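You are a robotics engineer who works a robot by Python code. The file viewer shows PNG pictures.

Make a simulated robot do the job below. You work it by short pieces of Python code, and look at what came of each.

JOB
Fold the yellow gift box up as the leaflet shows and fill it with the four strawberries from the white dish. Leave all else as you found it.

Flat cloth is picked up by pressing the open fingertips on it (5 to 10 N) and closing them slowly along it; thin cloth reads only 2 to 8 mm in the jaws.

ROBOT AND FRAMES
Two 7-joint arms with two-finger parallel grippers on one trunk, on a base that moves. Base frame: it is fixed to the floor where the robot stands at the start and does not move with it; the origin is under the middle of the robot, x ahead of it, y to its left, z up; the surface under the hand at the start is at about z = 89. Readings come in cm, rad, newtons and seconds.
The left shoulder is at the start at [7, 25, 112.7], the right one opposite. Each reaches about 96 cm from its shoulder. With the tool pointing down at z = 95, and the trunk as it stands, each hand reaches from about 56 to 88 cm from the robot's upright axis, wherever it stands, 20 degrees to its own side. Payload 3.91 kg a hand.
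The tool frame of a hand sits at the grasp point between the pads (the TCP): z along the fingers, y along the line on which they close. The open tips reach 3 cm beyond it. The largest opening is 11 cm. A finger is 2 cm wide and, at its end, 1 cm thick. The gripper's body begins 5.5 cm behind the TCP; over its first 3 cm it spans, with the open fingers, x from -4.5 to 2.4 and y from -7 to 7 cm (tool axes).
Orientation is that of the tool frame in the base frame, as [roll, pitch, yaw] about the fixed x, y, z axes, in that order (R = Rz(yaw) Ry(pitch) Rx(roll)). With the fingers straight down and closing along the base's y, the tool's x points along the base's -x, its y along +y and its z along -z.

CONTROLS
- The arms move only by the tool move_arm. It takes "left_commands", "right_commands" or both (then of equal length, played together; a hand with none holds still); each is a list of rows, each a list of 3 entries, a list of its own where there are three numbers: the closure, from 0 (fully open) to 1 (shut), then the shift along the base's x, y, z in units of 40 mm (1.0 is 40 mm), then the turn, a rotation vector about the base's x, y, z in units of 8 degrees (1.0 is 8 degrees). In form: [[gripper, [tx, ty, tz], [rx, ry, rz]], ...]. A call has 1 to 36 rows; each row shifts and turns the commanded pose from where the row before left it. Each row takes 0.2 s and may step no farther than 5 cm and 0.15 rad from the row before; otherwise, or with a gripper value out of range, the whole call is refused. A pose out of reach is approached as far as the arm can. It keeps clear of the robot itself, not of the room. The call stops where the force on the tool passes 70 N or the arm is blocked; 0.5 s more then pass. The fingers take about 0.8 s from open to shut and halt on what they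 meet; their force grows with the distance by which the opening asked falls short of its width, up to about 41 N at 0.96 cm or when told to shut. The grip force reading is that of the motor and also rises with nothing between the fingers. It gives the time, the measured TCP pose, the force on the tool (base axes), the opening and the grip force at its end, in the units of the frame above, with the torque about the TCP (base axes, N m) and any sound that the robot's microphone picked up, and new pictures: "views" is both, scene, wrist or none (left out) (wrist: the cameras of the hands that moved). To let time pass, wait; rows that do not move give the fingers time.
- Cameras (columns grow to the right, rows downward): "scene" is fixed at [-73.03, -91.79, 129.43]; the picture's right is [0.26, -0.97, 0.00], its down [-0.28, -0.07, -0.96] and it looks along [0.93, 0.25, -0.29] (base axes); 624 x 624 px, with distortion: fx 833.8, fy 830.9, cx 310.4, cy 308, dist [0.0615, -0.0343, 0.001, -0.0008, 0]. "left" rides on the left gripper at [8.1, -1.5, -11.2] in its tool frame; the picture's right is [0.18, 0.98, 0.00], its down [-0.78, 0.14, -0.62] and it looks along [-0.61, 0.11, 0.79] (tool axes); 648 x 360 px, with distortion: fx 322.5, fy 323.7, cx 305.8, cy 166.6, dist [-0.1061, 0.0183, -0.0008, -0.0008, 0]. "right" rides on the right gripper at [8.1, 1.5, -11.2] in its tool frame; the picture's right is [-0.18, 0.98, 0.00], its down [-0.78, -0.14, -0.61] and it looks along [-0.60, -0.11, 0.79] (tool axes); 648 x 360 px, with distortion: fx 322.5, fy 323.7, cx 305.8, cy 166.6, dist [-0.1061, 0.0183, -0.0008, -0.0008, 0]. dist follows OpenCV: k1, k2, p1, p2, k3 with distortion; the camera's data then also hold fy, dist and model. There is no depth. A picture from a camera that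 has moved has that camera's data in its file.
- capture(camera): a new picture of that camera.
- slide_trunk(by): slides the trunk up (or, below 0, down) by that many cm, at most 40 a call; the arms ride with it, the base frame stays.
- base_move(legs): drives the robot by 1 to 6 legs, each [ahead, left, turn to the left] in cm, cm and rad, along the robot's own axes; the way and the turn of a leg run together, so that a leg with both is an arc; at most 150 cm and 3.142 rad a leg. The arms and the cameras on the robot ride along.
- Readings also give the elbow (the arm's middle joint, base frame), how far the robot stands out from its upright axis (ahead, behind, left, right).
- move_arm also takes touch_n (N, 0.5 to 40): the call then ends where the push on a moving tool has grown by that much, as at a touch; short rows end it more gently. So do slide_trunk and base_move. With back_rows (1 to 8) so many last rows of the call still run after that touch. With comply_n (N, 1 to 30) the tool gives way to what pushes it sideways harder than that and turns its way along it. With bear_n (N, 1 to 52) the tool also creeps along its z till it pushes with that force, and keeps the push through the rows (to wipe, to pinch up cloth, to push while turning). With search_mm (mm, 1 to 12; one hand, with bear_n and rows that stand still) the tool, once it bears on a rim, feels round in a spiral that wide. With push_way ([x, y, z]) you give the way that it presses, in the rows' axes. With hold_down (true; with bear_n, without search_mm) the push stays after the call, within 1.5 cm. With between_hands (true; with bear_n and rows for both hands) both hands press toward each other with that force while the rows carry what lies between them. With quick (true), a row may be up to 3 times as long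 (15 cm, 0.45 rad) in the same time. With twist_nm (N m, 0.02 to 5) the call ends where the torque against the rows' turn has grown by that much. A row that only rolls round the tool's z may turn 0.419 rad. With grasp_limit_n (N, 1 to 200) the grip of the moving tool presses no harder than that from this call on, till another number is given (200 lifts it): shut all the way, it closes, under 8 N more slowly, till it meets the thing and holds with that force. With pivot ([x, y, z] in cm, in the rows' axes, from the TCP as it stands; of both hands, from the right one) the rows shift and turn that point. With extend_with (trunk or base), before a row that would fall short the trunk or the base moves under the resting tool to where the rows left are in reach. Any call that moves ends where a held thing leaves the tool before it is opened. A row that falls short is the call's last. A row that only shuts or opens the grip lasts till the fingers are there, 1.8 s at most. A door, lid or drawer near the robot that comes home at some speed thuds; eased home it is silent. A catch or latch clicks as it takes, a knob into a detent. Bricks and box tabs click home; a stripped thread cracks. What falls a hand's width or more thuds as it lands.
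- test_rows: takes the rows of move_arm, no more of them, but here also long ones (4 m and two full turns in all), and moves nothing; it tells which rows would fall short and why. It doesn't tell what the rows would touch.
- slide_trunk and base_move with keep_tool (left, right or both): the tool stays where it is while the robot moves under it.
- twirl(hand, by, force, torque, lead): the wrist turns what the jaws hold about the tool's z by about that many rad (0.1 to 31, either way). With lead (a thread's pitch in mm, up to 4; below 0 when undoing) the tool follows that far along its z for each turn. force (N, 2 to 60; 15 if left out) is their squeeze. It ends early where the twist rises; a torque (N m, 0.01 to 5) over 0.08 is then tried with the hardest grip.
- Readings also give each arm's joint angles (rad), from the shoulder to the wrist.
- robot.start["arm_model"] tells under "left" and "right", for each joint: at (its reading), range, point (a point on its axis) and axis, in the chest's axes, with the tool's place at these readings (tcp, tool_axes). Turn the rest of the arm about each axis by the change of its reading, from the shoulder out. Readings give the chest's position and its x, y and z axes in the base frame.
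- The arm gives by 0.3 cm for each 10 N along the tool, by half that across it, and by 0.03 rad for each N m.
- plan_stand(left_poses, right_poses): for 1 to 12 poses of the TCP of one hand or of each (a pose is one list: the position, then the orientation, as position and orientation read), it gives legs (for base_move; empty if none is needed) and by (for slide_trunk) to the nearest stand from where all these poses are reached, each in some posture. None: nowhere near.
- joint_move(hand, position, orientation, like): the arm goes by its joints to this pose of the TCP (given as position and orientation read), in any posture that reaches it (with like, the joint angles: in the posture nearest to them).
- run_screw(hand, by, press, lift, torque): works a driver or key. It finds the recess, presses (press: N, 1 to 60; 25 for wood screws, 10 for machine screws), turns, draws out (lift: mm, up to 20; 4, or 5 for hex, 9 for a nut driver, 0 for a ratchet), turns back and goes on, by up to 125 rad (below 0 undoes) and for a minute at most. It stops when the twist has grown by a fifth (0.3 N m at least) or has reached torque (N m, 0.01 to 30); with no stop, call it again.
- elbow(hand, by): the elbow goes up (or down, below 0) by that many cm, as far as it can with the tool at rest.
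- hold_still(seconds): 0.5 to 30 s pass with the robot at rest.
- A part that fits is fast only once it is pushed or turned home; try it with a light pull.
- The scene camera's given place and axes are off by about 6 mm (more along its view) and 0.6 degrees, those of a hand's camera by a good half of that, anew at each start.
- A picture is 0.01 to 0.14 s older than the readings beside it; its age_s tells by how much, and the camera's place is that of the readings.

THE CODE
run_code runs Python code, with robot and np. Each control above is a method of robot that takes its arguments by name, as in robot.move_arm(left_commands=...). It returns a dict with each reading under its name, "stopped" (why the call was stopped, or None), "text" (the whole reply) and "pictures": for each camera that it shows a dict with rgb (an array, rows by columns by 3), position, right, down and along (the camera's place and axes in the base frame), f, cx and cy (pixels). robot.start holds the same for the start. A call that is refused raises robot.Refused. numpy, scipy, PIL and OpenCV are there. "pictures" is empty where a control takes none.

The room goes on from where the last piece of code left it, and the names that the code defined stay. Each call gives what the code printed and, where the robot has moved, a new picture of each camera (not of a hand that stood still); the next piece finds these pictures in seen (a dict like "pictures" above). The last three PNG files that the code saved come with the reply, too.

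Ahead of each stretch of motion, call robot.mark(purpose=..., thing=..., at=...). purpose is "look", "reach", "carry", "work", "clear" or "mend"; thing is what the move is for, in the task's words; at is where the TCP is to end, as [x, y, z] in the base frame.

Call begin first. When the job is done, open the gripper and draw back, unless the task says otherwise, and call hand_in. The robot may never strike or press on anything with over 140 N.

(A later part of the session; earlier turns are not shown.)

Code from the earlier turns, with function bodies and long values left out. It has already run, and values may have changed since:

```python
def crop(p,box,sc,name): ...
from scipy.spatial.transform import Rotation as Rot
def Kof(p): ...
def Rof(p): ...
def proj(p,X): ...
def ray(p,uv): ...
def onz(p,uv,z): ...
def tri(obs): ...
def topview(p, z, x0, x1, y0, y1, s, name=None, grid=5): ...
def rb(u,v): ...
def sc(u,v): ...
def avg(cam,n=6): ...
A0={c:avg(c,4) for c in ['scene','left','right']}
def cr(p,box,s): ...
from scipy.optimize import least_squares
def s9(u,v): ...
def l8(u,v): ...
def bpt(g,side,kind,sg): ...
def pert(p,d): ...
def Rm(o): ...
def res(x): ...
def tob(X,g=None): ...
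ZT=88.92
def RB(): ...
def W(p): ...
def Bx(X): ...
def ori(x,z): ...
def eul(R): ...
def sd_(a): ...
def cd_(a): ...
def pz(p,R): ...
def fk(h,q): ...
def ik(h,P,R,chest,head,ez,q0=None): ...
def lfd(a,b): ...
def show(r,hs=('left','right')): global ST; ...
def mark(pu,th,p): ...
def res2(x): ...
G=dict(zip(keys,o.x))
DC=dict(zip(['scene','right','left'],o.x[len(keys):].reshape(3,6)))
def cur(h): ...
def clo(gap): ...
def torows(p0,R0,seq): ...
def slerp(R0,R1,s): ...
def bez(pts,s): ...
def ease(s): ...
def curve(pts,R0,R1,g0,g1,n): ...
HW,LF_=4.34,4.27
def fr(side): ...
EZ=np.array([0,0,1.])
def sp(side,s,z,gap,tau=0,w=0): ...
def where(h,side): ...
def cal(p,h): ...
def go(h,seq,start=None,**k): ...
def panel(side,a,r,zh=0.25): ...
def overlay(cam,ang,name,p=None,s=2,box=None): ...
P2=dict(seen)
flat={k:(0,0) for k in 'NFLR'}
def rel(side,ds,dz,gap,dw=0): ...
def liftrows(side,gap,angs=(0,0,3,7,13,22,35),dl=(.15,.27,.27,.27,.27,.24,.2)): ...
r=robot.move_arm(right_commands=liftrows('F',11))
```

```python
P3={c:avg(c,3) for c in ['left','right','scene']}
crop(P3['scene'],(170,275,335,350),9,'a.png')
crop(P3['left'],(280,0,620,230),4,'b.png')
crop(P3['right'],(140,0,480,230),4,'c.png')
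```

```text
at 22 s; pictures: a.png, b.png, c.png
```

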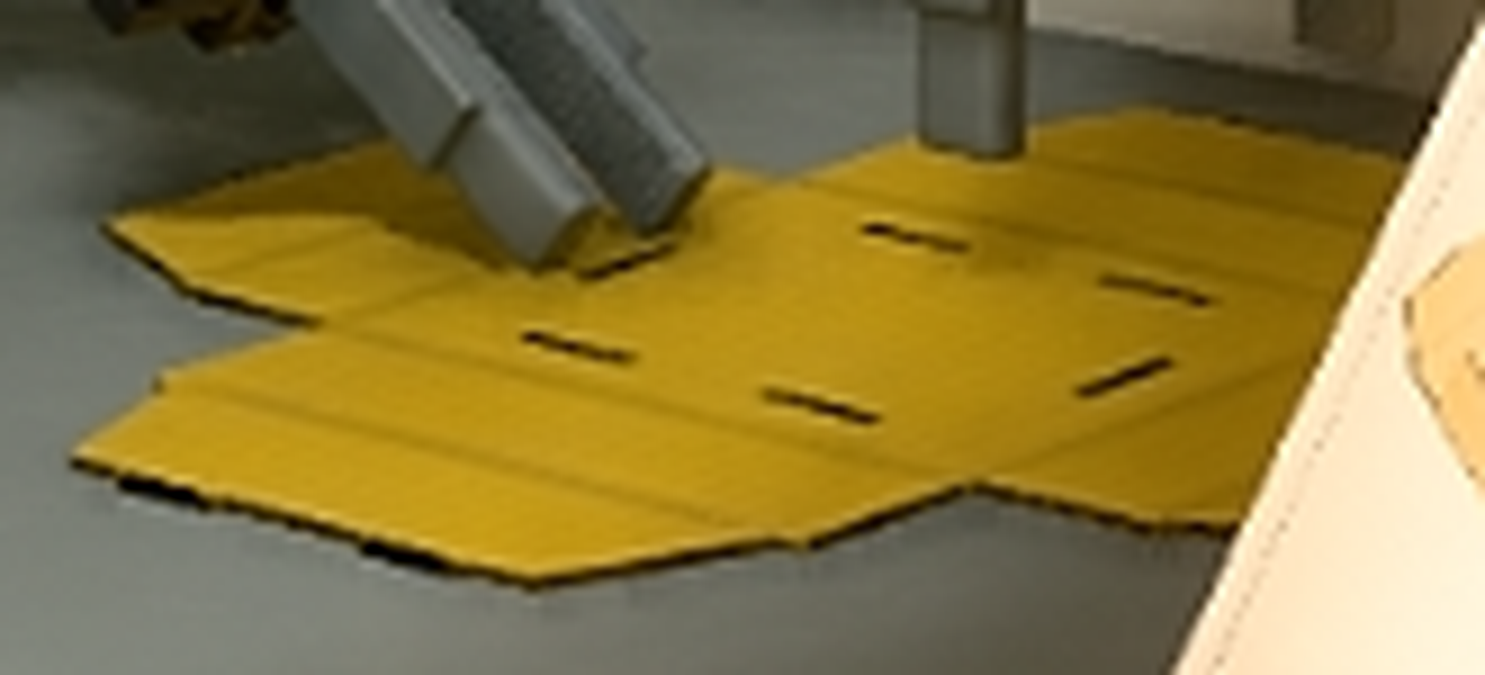

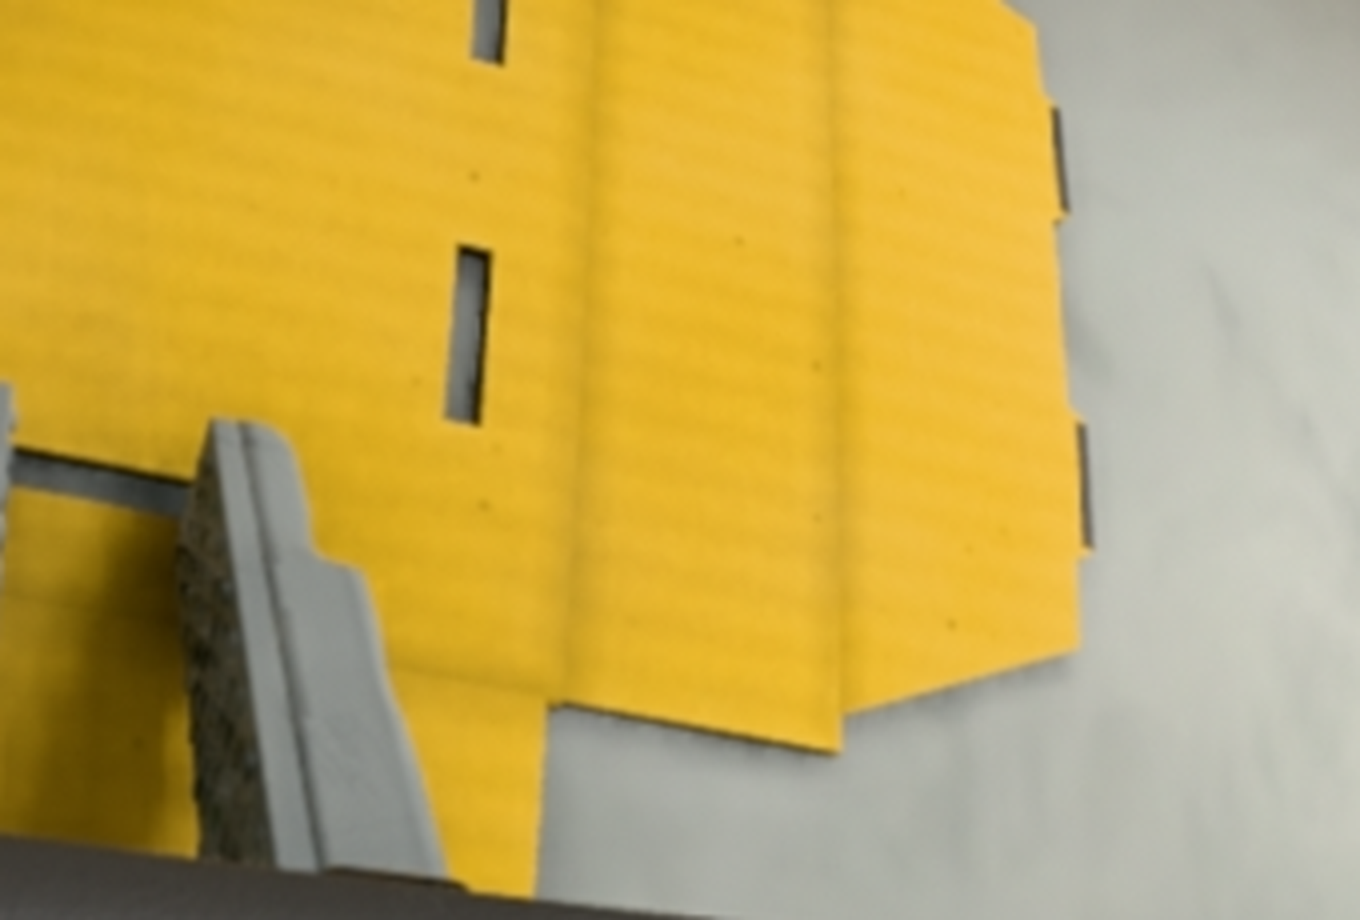

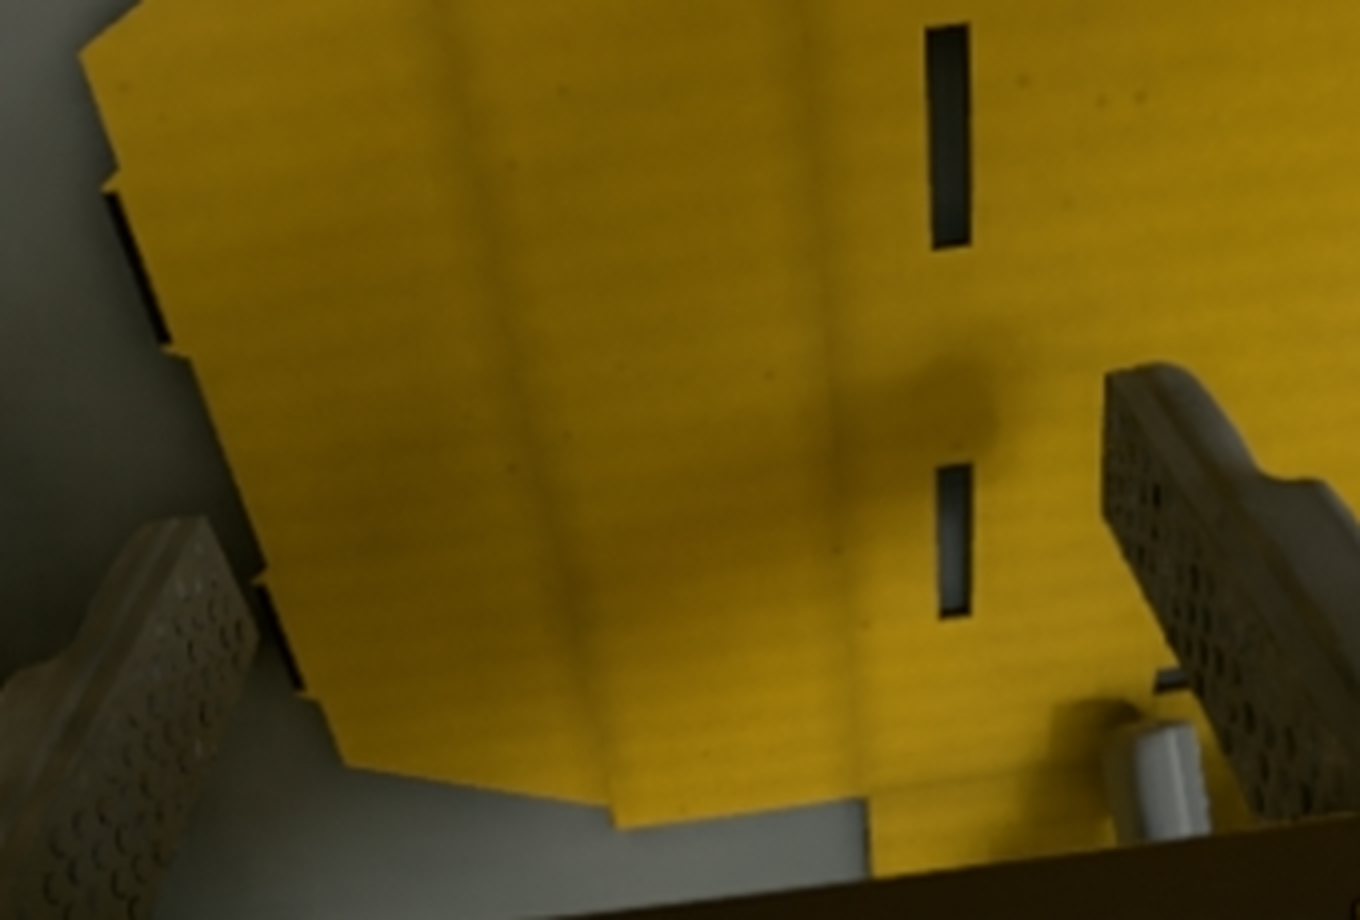

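```python
from scipy.ndimage import map_coordinates, gaussian_filter
def yel(p):
    f=p['rgb'].astype(float); f=gaussian_filter(f,(.5,.5,0)); return (f[...,0]-f[...,2])/(f[...,0]+f[...,2]+15)
def model_edges(ang,slots='NFLR'):
    E=[]
    for side,(a,r) in ang.items():
        w,f=panel(side,a,r,G['z']-ZT); cw=np.mean(w,0); cf=np.mean(f,0)
        E+=[(w[1],w[2],cw,1),(w[0],w[3],cw,1),(f[1],f[2],cf,1),(f[0],f[3],cf,1)]
        n,t,D=fr(side); m=(f[2]+f[3])/2
        for a0,a1 in ([(-5.7,-4.3),(-1.7,1.7),(4.3,5.7)] if side in 'NF' else [(-4.1,-1.3),(1.3,4.1)]): E.append((m+t*a0,m+t*a1,cf,1))
    for side in slots:
        n,t,D=fr(side)
        for w in ([-G['sp'],G['sp']] if side in 'NF' else [0]):
            c=n*(D-G['d'])+t*w+EZ*(G['z']-ZT)
            for sg in (-1,1): E.append((c+sg*.23*n-1.3*t,c+sg*.23*n+1.3*t,c,-1))
    P=[];T=[];I=[]
    for a,b,c,sg in E:
        for s in np.linspace(.15,.85,6):
            q=a+(b-a)*s; P.append(q); T.append(q+(b-a)*.01); I.append(q+sg*(c-q)*.01)
    return np.array(P),np.array(T),np.array(I)
def fit(pics,ang,free='',slots='NFLR',rng=(12,6,3,3),x0=None):
    x=np.r_[x0 if x0 is not None else [G['x'],G['y'],G['yaw']],[v for s in free for v in ang[s]]]
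    def mod(x):
        an=dict(ang)
        for i,s in enumerate(free): an[s]=(x[3+2*i],x[4+2*i])
        R=Rot.from_euler('z',x[2],degrees=True).as_matrix()
        return [q@R.T+[x[0],x[1],ZT] for q in model_edges(an,slots)]
    C={c:cal(p,c) for c,p in pics.items()}; Y={c:yel(p) for c,p in pics.items()}; xi=x.copy()
    for rg in rng:
        P,T,I=mod(x); M={}
        for c,p in C.items():
            u=proj(p,P); t=proj(p,T)-u; t/=np.linalg.norm(t,axis=1)[:,None]; nn=np.c_[-t[:,1],t[:,0]]; nn*=np.sign(((proj(p,I)-u)*nn).sum(1))[:,None]
            rr=min(rg,4) if c=='scene' else rg
            ds=np.arange(-rr,rr+.01,.25); idx=[];tg=[]
            for i in range(len(u)):
                if not(3<u[i,0]<p['rgb'].shape[1]-4 and 3<u[i,1]<p['rgb'].shape[0]-4): continue
                f=lambda d: map_coordinates(Y[c],[u[i,1]+nn[i,1]*d,u[i,0]+nn[i,0]*d],order=1,mode='nearest')
                gr=f(ds+1)-f(ds-1); k=gr.argmax()
                if gr[k]>.15 and 0<k<len(ds)-1: idx.append(i); tg.append(u[i]+nn[i]*ds[k])
            if idx: M[c]=(idx,np.array(tg),nn[idx])
        def f(x):
            P=mod(x)[0]; return np.concatenate([((proj(C[c],P[i])-tg)*nn).sum(1) for c,(i,tg,nn) in M.items()]+[(x-xi)*.02])
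        o=least_squares(f,x,loss='soft_l1',f_scale=.7); x=o.x
    print('fit',x,'n',{c:len(m[0]) for c,m in M.items()},'med',round(np.median(abs(o.fun)),2)); return x
for c in ['right','left']: fit({c:P2[c]},flat)
for c in ['right','left','scene']: fit({c:P3[c]},flat)
fit({'scene':A0['scene']},flat,'F'); fit({'scene':P3['scene']},flat,'F')
fit({c:P2[c] for c in ['right','left']},flat,'F')
x=fit({c:P3[c] for c in ['right','left']},flat,'F')
```

```text
fit [ 56.18 -48.1  -21.15] n {'right': 89} med 0.88
fit [ 56.21 -47.97 -20.93] n {'left': 95} med 0.76
fit [ 55.74 -47.79 -22.98] n {'right': 96} med 0.5
fit [ 55.73 -47.68 -23.08] n {'left': 96} med 0.74
fit [ 55.32 -47.67 -22.72] n {'scene': 124} med 0.71
fit [ 55.62 -48.03 -21.1    0.7    0.97] n {'scene': 137} med 0.31
fit [ 55.26 -47.67 -22.71  -2.86   7.87] n {'scene': 122} med 0.56
fit [ 56.21 -47.99 -20.93  -1.01   2.49] n {'right': 88, 'left': 94} med 0.79
fit [ 55.75 -47.71 -23.01  -1.62   3.98] n {'right': 96, 'left': 93} med 0.72
at 22 s; pictures: none, as the robot has not moved
```

```python
G['x'],G['y'],G['yaw']=55.74,-47.74,-23.0
mark('mend','edge of the far flap of the gift box',sp('F',8.9,0.1,11,2.5)[0])
seq=[sp('F',8.7,1.7,11,2.5),sp('F',8.9,1.0,11,2.5),sp('F',8.9,.55,11,2.5)]+[sp('F',8.9,.55-.1*i,11,2.5) for i in range(1,10)]
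r=go('right',seq,touch_n=2.5); where('right','F')
r=robot.move_arm(right_commands=[rel('F',-.11,0,11)]*4); show(r); where('right','F')
P4={c:avg(c,2) for c in ['left','right','scene']}
x=fit({c:P4[c] for c in ['right']},flat,'F'); x=fit({c:P4[c] for c in ['left']},flat)
crop(P4['right'],(120,0,460,240),4,'c.png')
```

```text
t 24.6 stopped stopped in row 10 (right hand): the force on the tool changed by as much as was asked; the commanded pose now lies on the row's line, as far along as the tool got
  left B [0.13 8.76 3.  ] F [-0.76 -0.76 17.8 ] T [-0.31 -0.    0.  ] gap 2.2 grip 0.1 elb [-26.93  49.05  11.13]
  right B [9.81 0.22 3.39] F [-0.23 -0.75  1.4 ] T [-0.01 -0.08 -0.03] gap 10.99 grip 0.0 elb [-21.64 -18.59  24.02]
  >> right joints allow a turn about the tool's z of: [4.014, -1.92]
  >> stopped in row 10 (right hand): the force on the tool changed by as much as was asked; the commanded pose now lies on the row's line, as far along as the tool got
  outer pad edge s,z,w [8.77 0.15 0.21] inner [-2.2   0.64] tau 2.55
t 25.5 stopped None
  left B [0.18 8.74 3.  ] F [-0.54  0.75 19.7 ] T [-0.31  0.01  0.03] gap 2.2 grip 0.0 elb [-26.93  49.05  11.13]
  right B [9.6  0.25 3.47] F [5.81 0.4  0.1 ] T [-0.03 -0.15 -0.05] gap 10.99 grip 0.1 elb [-21.97 -18.84  24.21]
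  >> right joints allow a turn about the tool's z of: [4.014, -1.92]
  outer pad edge s,z,w [8.59 0.26 0.23] inner [-2.4   0.68] tau 2.21
fit [ 55.69 -47.66 -23.56   1.55   0.34] n {'right': 84} med 0.42
fit [ 55.71 -47.67 -23.26] n {'left': 93} med 0.64
at 26 s; pictures: scene, right, c.png
```

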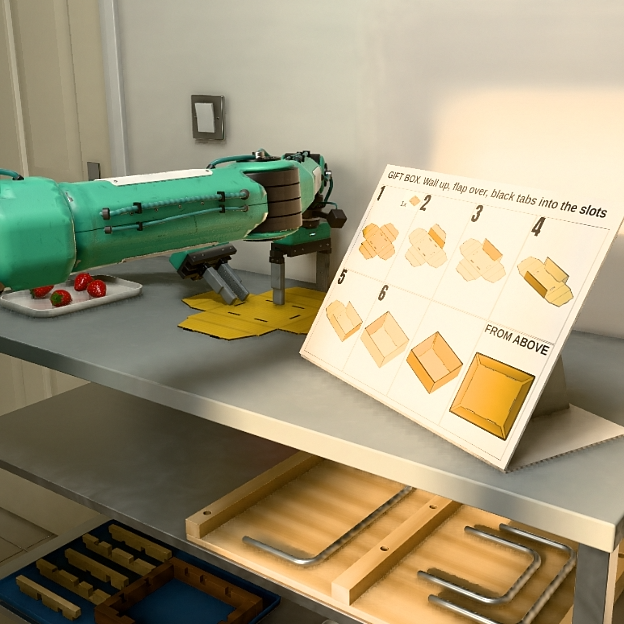

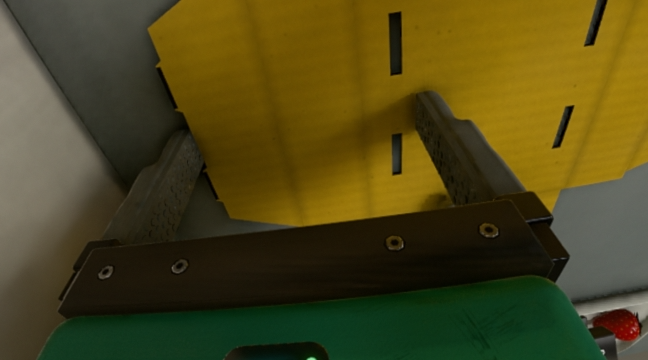

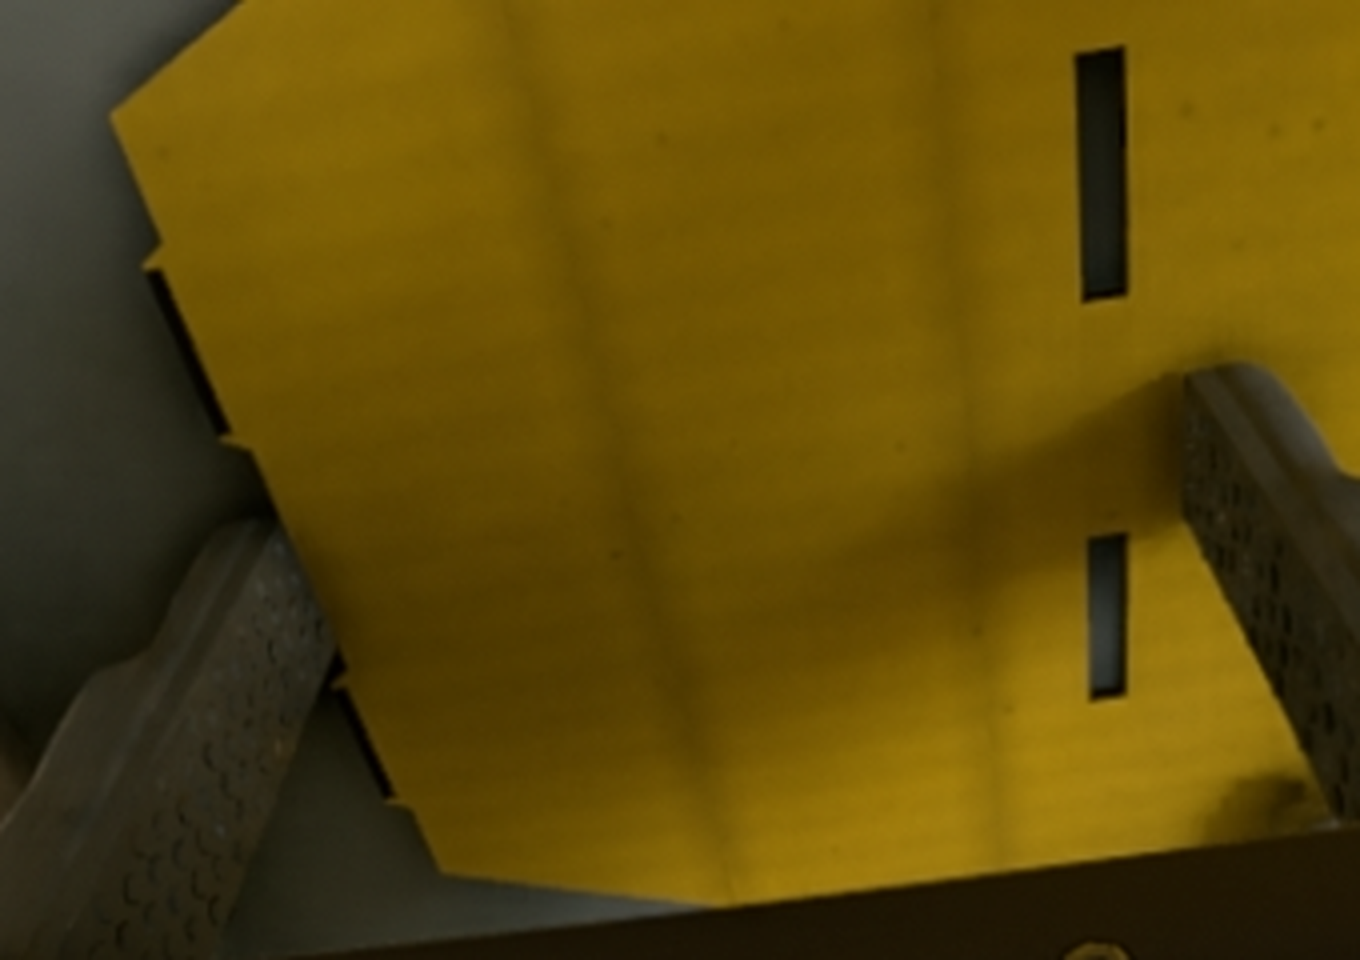

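```python
mark('work','far long wall of the gift box (lift its edge)',sp('F',8.4,.9,11,2.5)[0])
r=robot.move_arm(right_commands=[rel('F',-.01,.2,11),rel('F',-.02,.25,11),rel('F',-.03,.25,11)]); show(r); where('right','F')
def look(n=2): return {c:avg(c,n) for c in ['left','right','scene']}
P5=look()
x=fit({c:P5[c] for c in ['right']},flat,'F'); x=fit({c:P5[c] for c in ['left']},flat)
crop(P5['right'],(120,0,460,240),4,'c.png'); crop(P5['scene'],(170,260,350,350),8,'a.png')
```

```text
t 26.5 stopped None
  left B [0.16 8.74 3.  ] F [-0.16  0.37 18.6 ] T [-0.32 -0.01 -0.02] gap 2.2 grip 0.1 elb [-27.25  49.14  11.36]
  right B [9.47 0.14 3.85] F [ 3.72 -0.05 -0.8 ] T [-0.01 -0.07  0.  ] gap 10.99 grip 0.4 elb [-21.77 -18.99  24.63]
  >> right joints allow a turn about the tool's z of: [4.014, -1.92]
  outer pad edge s,z,w [8.44 0.62 0.1 ] inner [-2.54  1.08] tau 2.38
fit [ 55.65 -47.75 -23.64   4.62  -1.33] n {'right': 84} med 0.51
fit [ 55.64 -47.63 -23.47] n {'left': 92} med 0.73
at 27 s; pictures: scene, right, c.png, a.png
```

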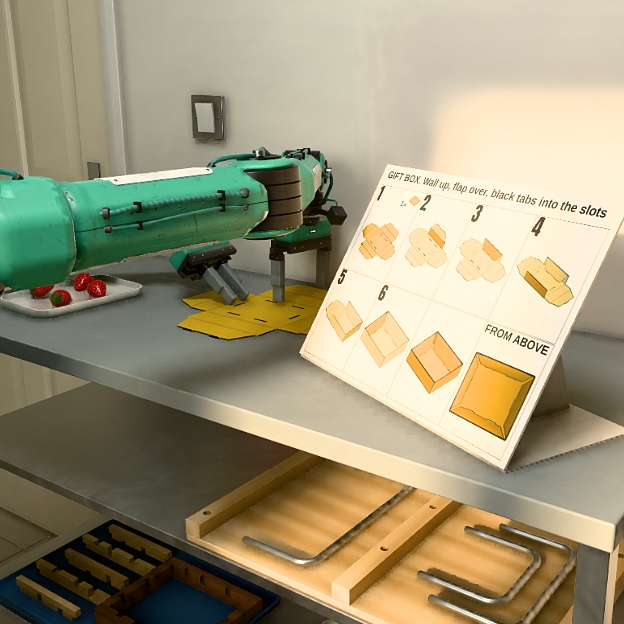

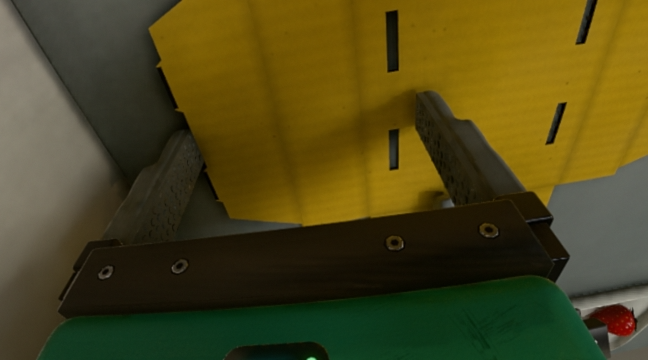

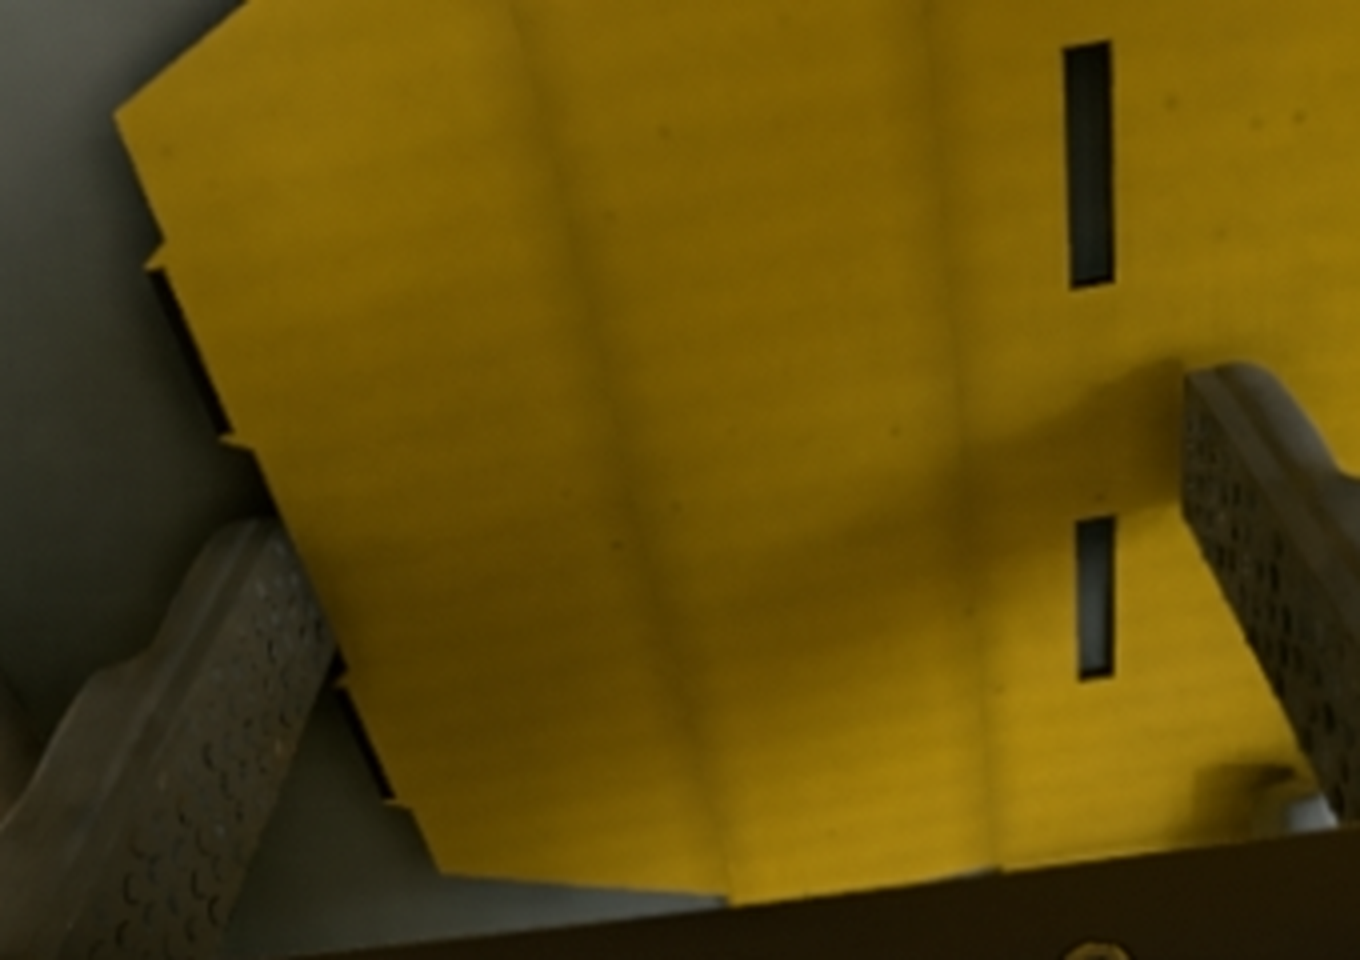

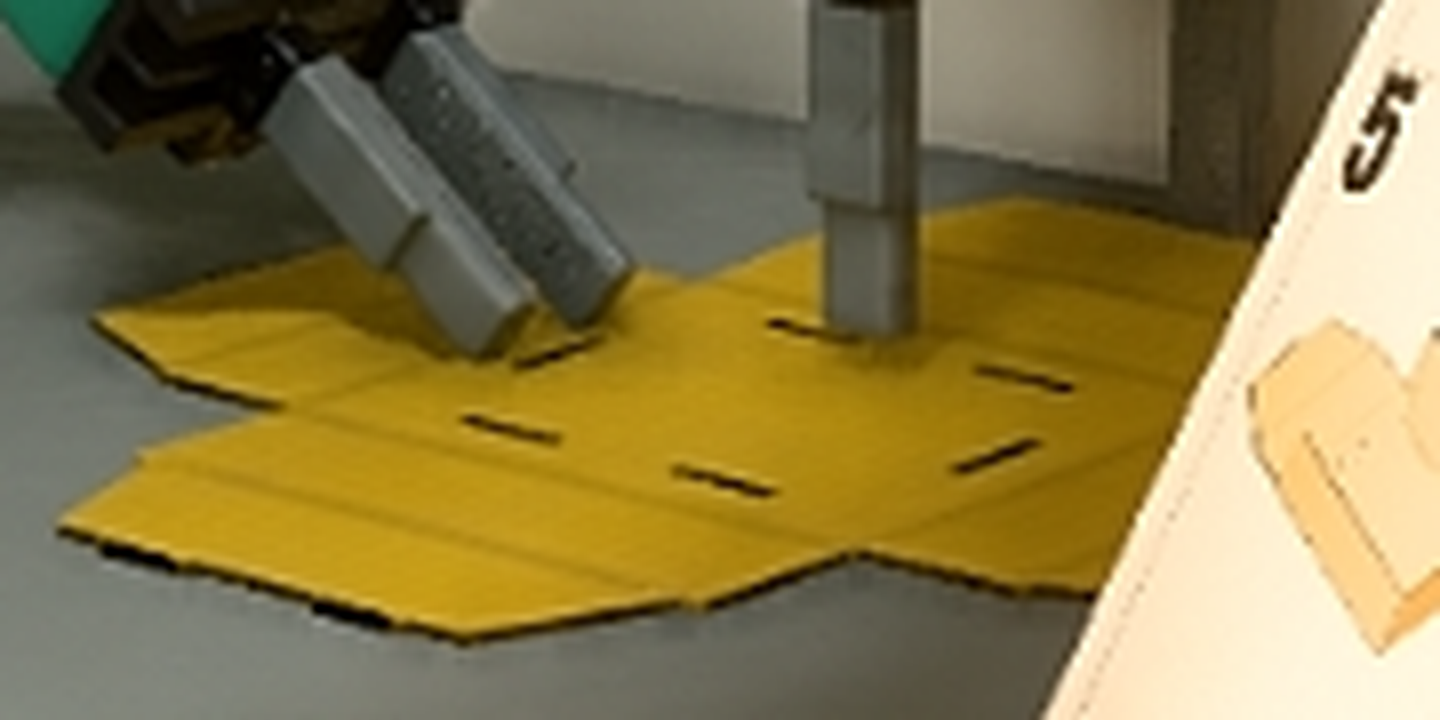

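```python
def arcrows(side,gap,angs,rads):
    P=[(R_*cd_(a),R_*sd_(a)) for a,R_ in zip(angs,rads)]
    return [rel(side,P[i+1][0]-P[i][0],P[i+1][1]-P[i][1],gap) for i in range(len(P)-1)]
mark('work','far long wall of the gift box (wall up)',sp('F',7.5,3.9,11,2.5)[0])
r=robot.move_arm(right_commands=arcrows('F',11,[4,7,12,18,25],[8.6,8.52,8.47,8.44,8.42])); show(r); where('right','F')
P6=look(1)
x=fit({c:P6[c] for c in ['left']},{k:(0,0) for k in 'NL'})
x=fit({c:P6[c] for c in ['right','left']},{**flat,'F':(24,0)},'F')
crop(P6['right'],(120,0,460,240),4,'c.png'); crop(P6['scene'],(170,240,350,350),8,'a.png')
```

```text
t 27.7 stopped None
  left B [0.1  8.75 3.01] F [-1.43  0.81 19.1 ] T [-0.31 -0.02  0.04] gap 2.2 grip 0.1 elb [-27.09  48.98  11.08]
  right B [8.31 0.31 7.05] F [-0.5 -0.1  0.1] T [ 0.01  0.01 -0.03] gap 10.99 grip 0.0 elb [-21.94 -20.32  25.83]
  >> right joints allow a turn about the tool's z of: [4.014, -1.92]
  outer pad edge s,z,w [7.28 3.82 0.29] inner [-3.7   4.28] tau 2.38
fit [ 55.43 -47.6  -24.87] n {'left': 76} med 0.39
fit [ 55.49 -47.55 -24.41   0.18   5.75] n {'right': 103, 'left': 89} med 0.54
at 28 s; pictures: scene, right, c.png, a.png
```

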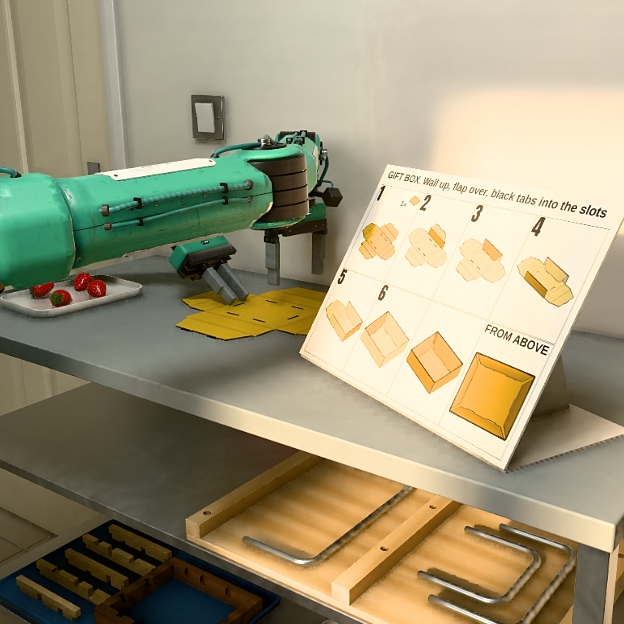

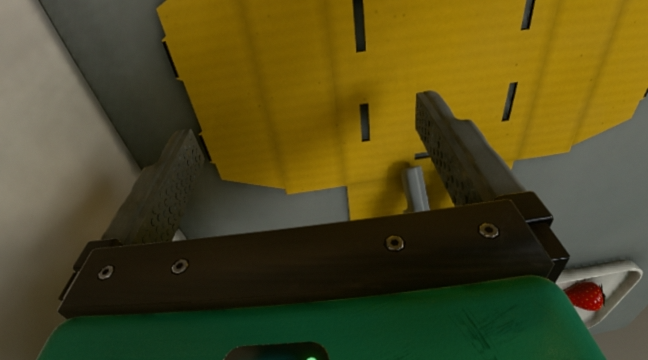

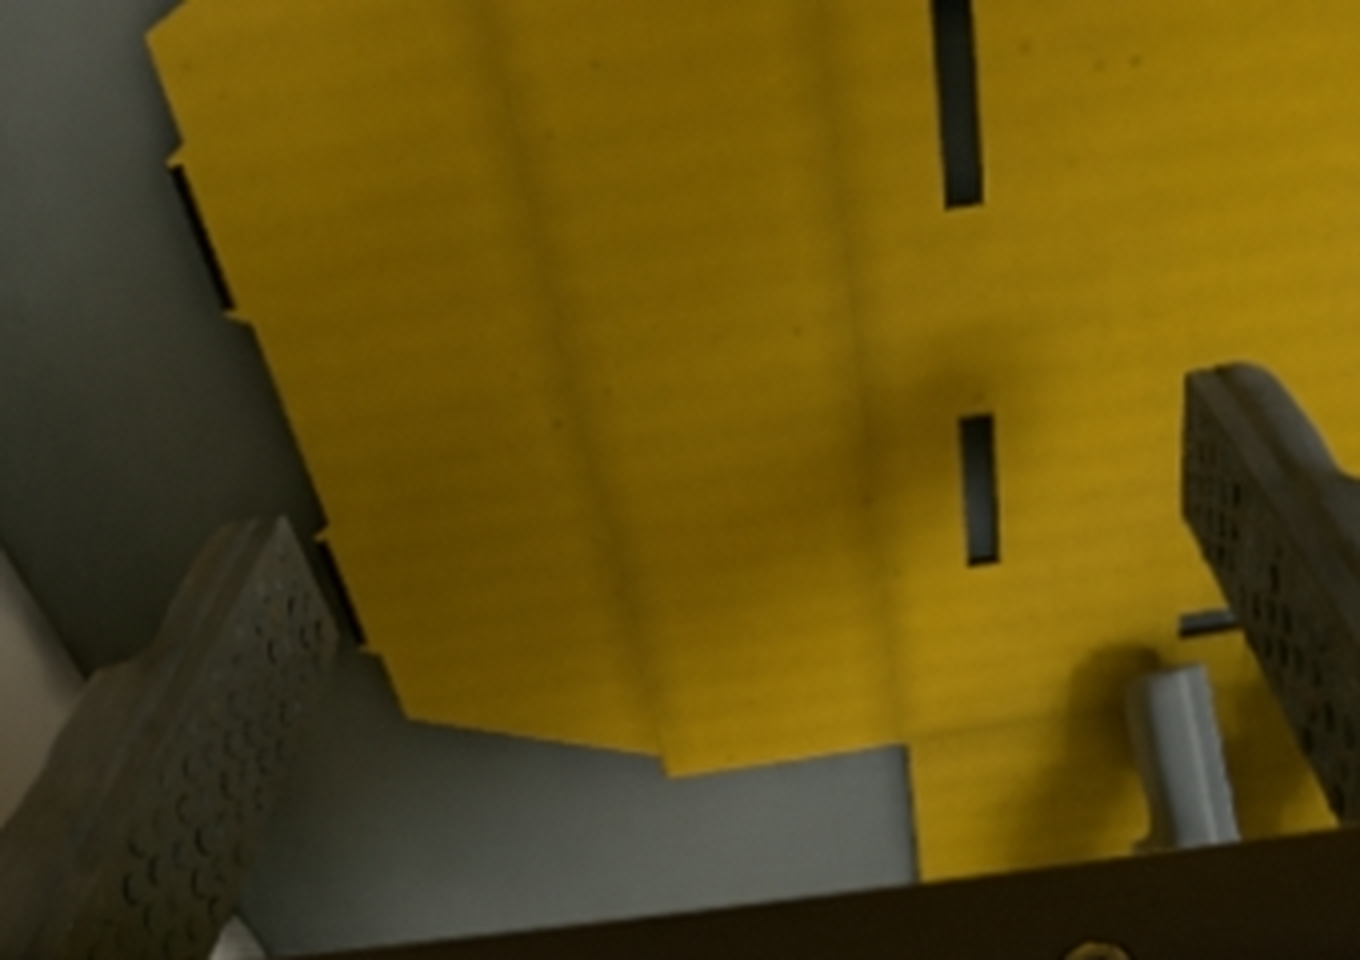

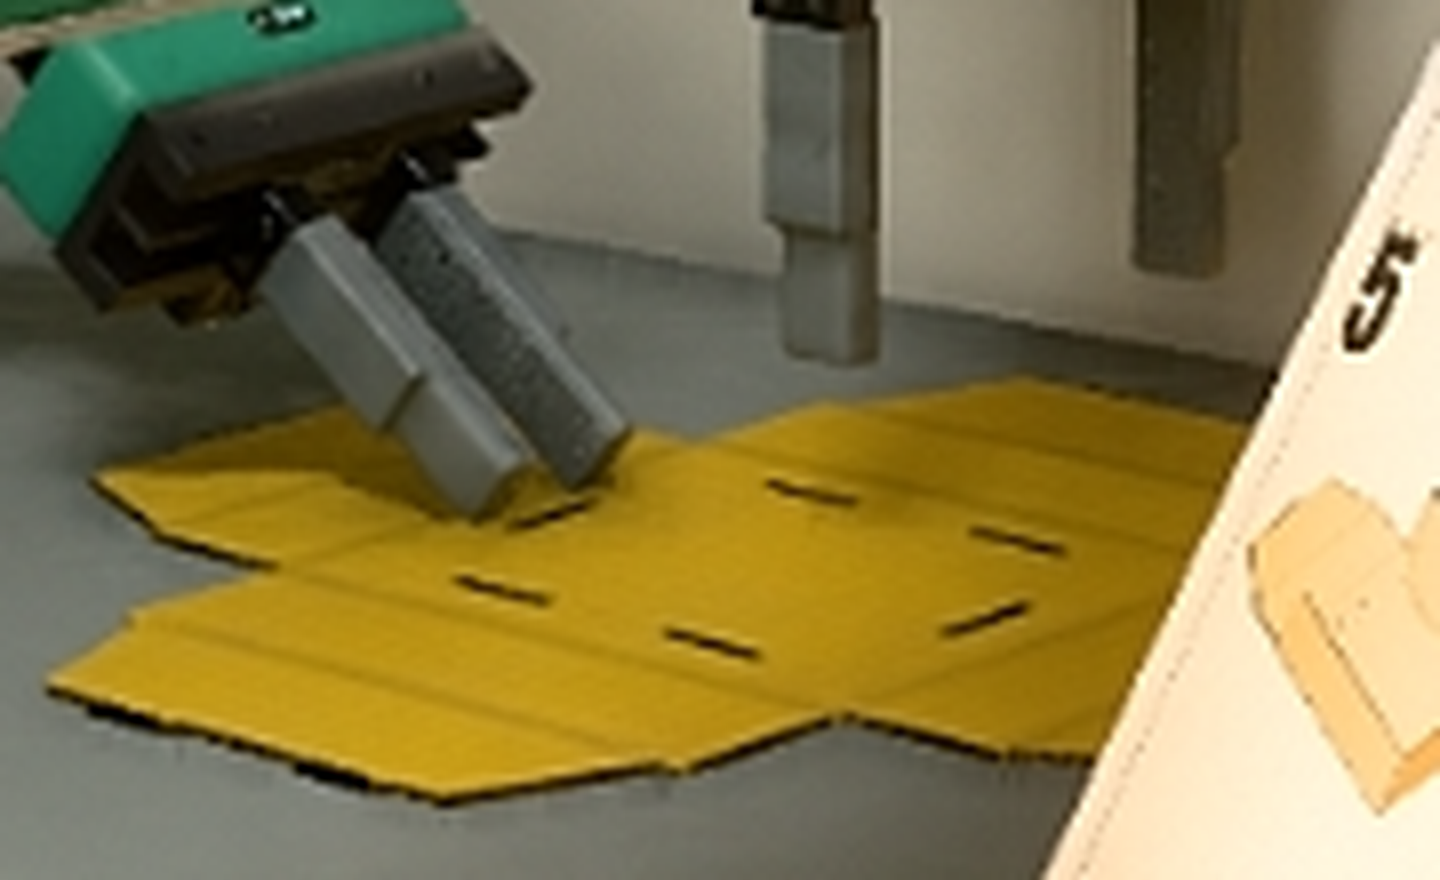

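```python
x=fit({c:P6[c] for c in ['right','left']},flat); G['x'],G['y'],G['yaw']=x[:3]
def sq(side,s,z,gap,tau=0,w=0,slant=0,yaw=0,up=1):
    # pose by the pad's upper tip corner (on side 'up' along the hinge); slant drops the other corner, yaw draws it back
    n,t,D=fr(side); p,R,g=sp(side,s,z,gap,tau,w); c=n*(D+s)+t*(w+up)+EZ*z
    Q=Rot.from_rotvec(np.radians(yaw)*np.cross(-up*t,n)).as_matrix()
    e=cd_(tau)*n-sd_(tau)*EZ; ax=np.cross(-up*t,-EZ); Q=Q@Rot.from_rotvec(np.radians(slant)*e*np.sign(e@ax)).as_matrix()
    return (c+Q@(p-c),RB()@Q@RB().T@R,g)
mark('mend','edge of the far flap of the gift box',sq('F',8.4,0.85,11,2.2,0,21,0)[0])
seq=[sq('F',s,z,11,2.2,0,0,4) for s,z in [(8.2,2.7),(8.75,1.4),(8.85,.6)]+[(8.85,.6-.12*i) for i in range(1,9)]]
r=go('right',seq,touch_n=2.5); w0=where('right','F')
s0,z0=w0[0]-.07,0.13
st=sq('F',s0,z0,11,2.2,0,0,4)
seq=[sq('F',s,z0+2*sd_(sl)+dz,11,2.2,0,sl,yw) for s,sl,yw,dz in [(8.55,0,4,0),(8.38,0,4,0),(8.35,6,4,.05),(8.32,14,4,.08),(8.29,21,4,.1),(8.25,21,0,.15)]]
r=go('right',seq,start=st); where('right','F'); last=seq[-1]
P7=dict(r['pictures']) or {c:avg(c,1) for c in ['right']}
x=fit({'right':P7['right']},{**flat,'F':(5,0)},'F')
crop(P7['right'],(100,0,440,260),4,'c.png')
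```

```text
fit [ 55.5  -47.55 -24.36] n {'right': 98, 'left': 94} med 0.76
t 30.9 stopped stopped in row 9 (right hand): the force on the tool changed by as much as was asked; the commanded pose now lies on the row's line, as far along as the tool got
  left B [0.21 8.67 3.  ] F [-0.38  0.6  18.3 ] T [-0.32 -0.05 -0.02] gap 2.2 grip 0.1 elb [-28.29  48.17  11.19]
  right B [ 9.99 -0.58  3.32] F [ 0.18 -1.13  1.5 ] T [-0.03 -0.06 -0.04] gap 10.99 grip 0.0 elb [-21.05 -20.17  23.31]
  >> right joints allow a turn about the tool's z of: [4.014, -1.92]
  >> stopped in row 9 (right hand): the force on the tool changed by as much as was asked; the commanded pose now lies on the row's line, as far along as the tool got
  outer pad edge s,z,w [ 8.96  0.11 -0.21] inner [-1.99  0.53] tau 2.21
t 32.4 stopped None
  left B [0.25 8.66 3.01] F [-0.36  0.06 16.3 ] T [-0.31 -0.03 -0.01] gap 2.2 grip 0.0 elb [-28.29  48.17  11.19]
  right B [ 9.49 -1.26  3.72] F [ 2.13 -0.35 -0.6 ] T [-0.02 -0.03 -0.06] gap 10.99 grip 0.0 elb [-22.68 -26.17  20.39]
  >> right joints allow a turn about the tool's z of: [4.014, -1.92]
  outer pad edge s,z,w [ 8.48  0.74 -0.13] inner [-2.5   1.12] tau 1.95
fit [ 55.25 -47.61 -25.49   2.65   0.54] n {'right': 109} med 0.57
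at 32 s; pictures: scene, right, c.png
```

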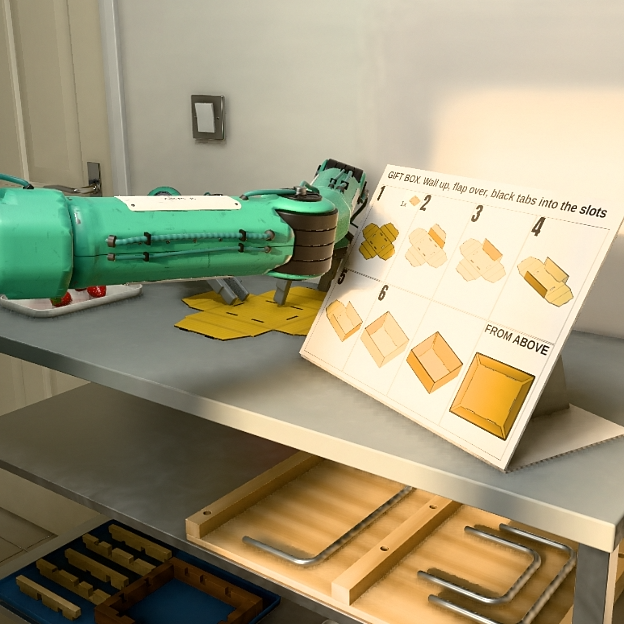

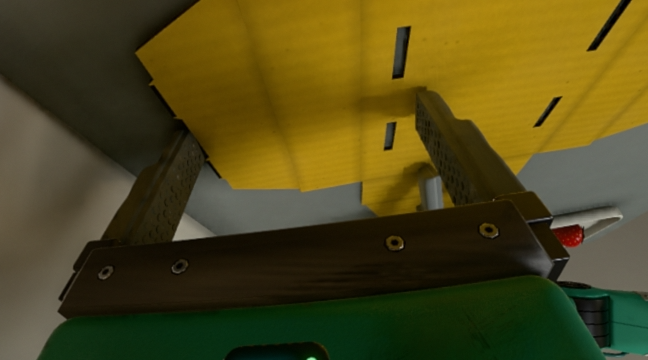

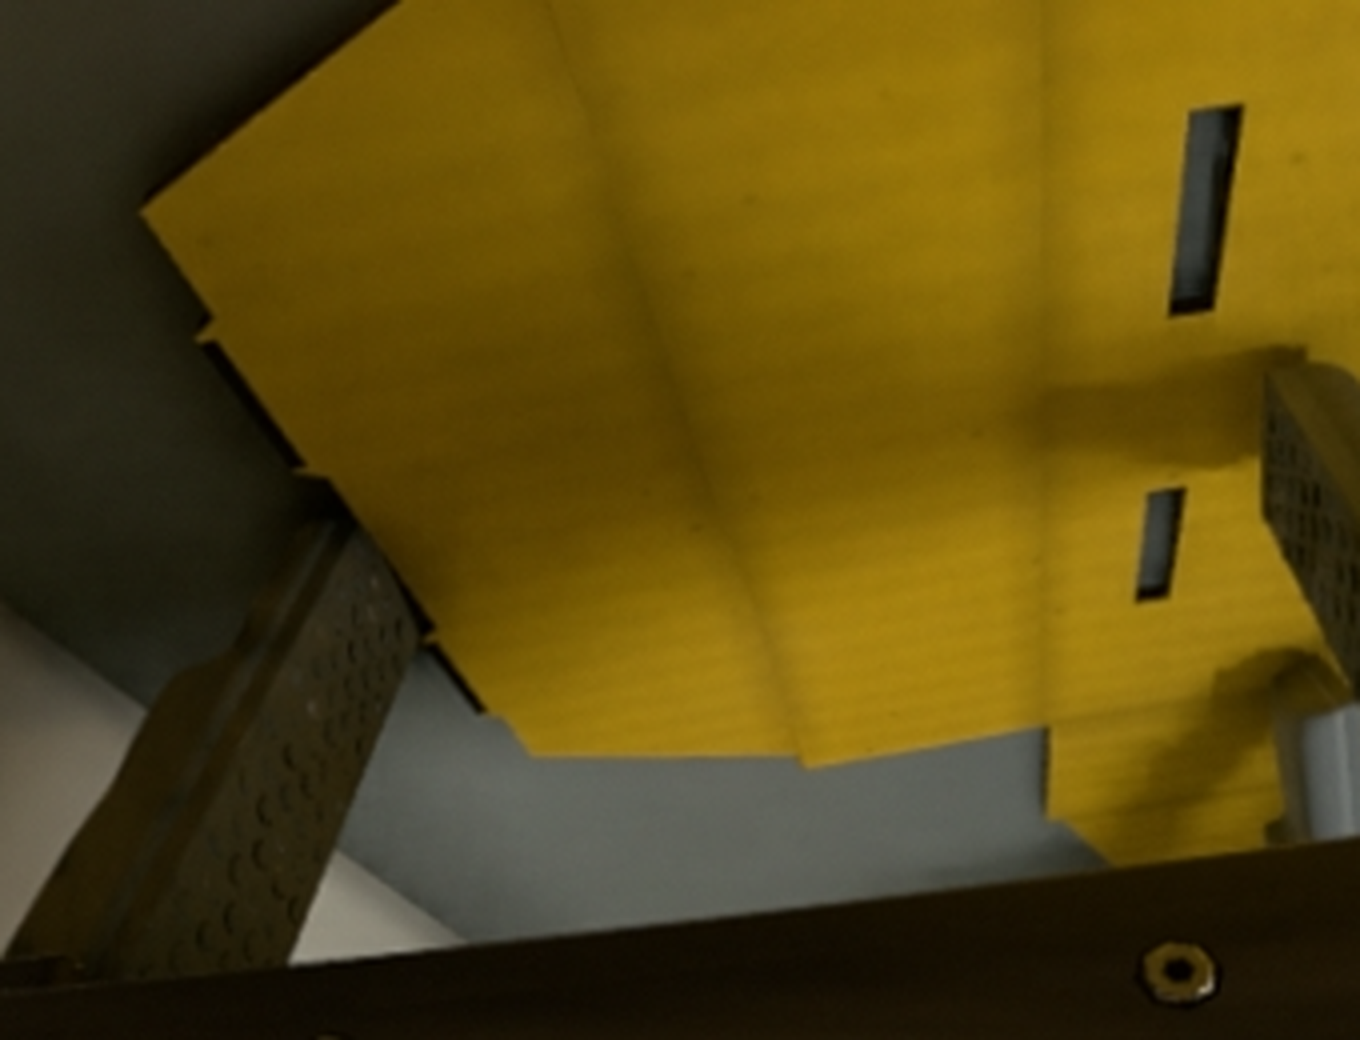

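```python
def corner(pose,side,up):
    p,R,g=pose; Rb=RB().T@R; n,t,D=fr(side); e=Rb[:,1]*np.sign(Rb[:,1]@n); xx=Rb[:,0]*np.sign(Rb[:,0]@t)
    c=p+3*Rb[:,2]+g/2*e+up*xx; return np.array([c@n-D,c[2],c@t])
c=corner(last,'F',-1); print(c, sq('F',c[0],c[1],11,2.2,c[2]+1,-21,0,-1)[0], last[0])
seq=[sq('F',c[0]+ds,c[1]+dz,11,2.2,c[2]+1,sl,yw,-1) for ds,dz,sl,yw in [(-.13,.03,-20,4),(-.19,.13,-14,6),(-.25,.28,-7,6),(-.31,.43,0,6),(-.38,.58,7,6),(-.45,.72,13,5),(-.52,.85,14,0)]]
mark('work','far long wall of the gift box (lift its edge)',seq[-1][0])
r=go('right',seq,start=last); where('right','F'); last=seq[-1]
```

```text
[ 8.22  0.28 -0.87] [ 9.24 -1.01  3.65] [ 9.24 -1.01  3.65]
t 34.2 stopped None
  left B [0.2  8.64 3.  ] F [ 0.46  0.21 18.8 ] T [-0.31  0.05 -0.01] gap 2.2 grip 0.0 elb [-27.86  48.46  10.84]
  right B [8.76 0.74 3.97] F [-0.4   0.15  0.6 ] T [ 0.   -0.01 -0.01] gap 10.99 grip 0.0 elb [-20.99 -16.58  24.82]
  >> right joints allow a turn about the tool's z of: [3.84, -2.094]
  outer pad edge s,z,w [7.74 0.84 0.02] inner [-3.24  1.28] tau 2.26
at 34 s; pictures: scene, right
```

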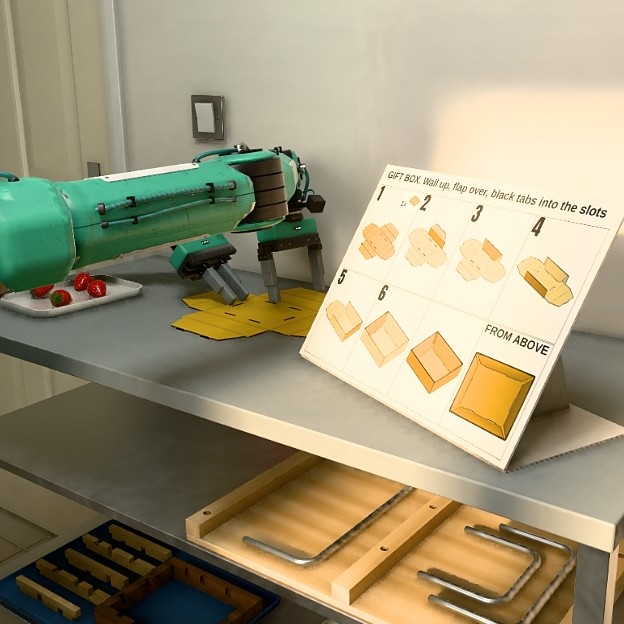

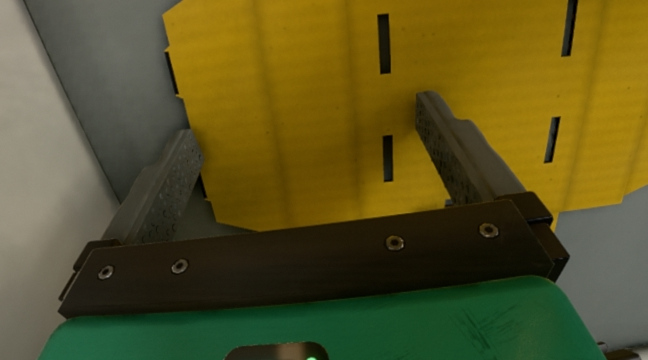

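```python
P8=look(3)
x=fit({c:P8[c] for c in ['right','left']},flat,'F'); x=fit({c:P8[c] for c in ['right','left']},flat)
TB=dict(G); TB.update(x=56.19,y=-48.01,yaw=-20.93,z=89.22)
C0={c:pert(A0[c],DC[c]) for c in DC}
print('blank in table frame',tob([x[0],x[1],89.02],TB))
print('table near',tob(onz(C0['scene'],[(0,337),(150,383),(300,429),(612,524)],89.02),TB))
print('far edge',tob(onz(cal(P8['right'],'right'),[(36,0),(80,120),(116,205)],89.02),TB))
print('dish rim',tob(onz(C0['left'],[(160,0),(113,122),(240,201),(370,48),(337,0)],90.6),TB))
print('dish rim',tob(onz(C0['scene'],[(2,298),(40,311),(142,286),(105,276)],90.6),TB))
print('leaflet',tob(onz(C0['scene'],[(300,357)],89.02),TB))
crop(A0['left'],(320,0,648,240),4,'a.png')
crop(A0['scene'],(0,150,340,480),4,'b.png')
crop(P8['left'],(0,0,648,240),2,'c.png')
```

```text
fit [ 54.95 -47.32 -26.94   2.89  -0.21] n {'right': 77, 'left': 96} med 1.05
fit [ 54.95 -47.33 -27.08] n {'right': 63, 'left': 100} med 1.15
blank in table frame [[-1.4   0.19  0.  ]]
table near [[-34.99  24.82   0.  ]
 [-35.08  -8.48   0.  ]
 [-35.04 -33.4    0.  ]
 [-34.56 -68.75   0.  ]]
far edge [[19.18 -9.63  0.  ]
 [19.76 -3.4   0.  ]
 [20.18  2.06  0.  ]]
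dish rim [[-18.87  26.25   1.58]
 [ -6.91  25.42   1.58]
 [ -4.08  39.19   1.58]
 [-23.66  40.98   1.58]
 [-25.14  36.97   1.58]]
dish rim [[-24.77  39.09   1.58]
 [-25.9   27.07   1.58]
 [ -5.29  25.35   1.58]
 [ -4.24  36.7    1.58]]
leaflet [[-15.54 -18.6    0.  ]]
at 34 s; pictures: a.png, b.png, c.png
```

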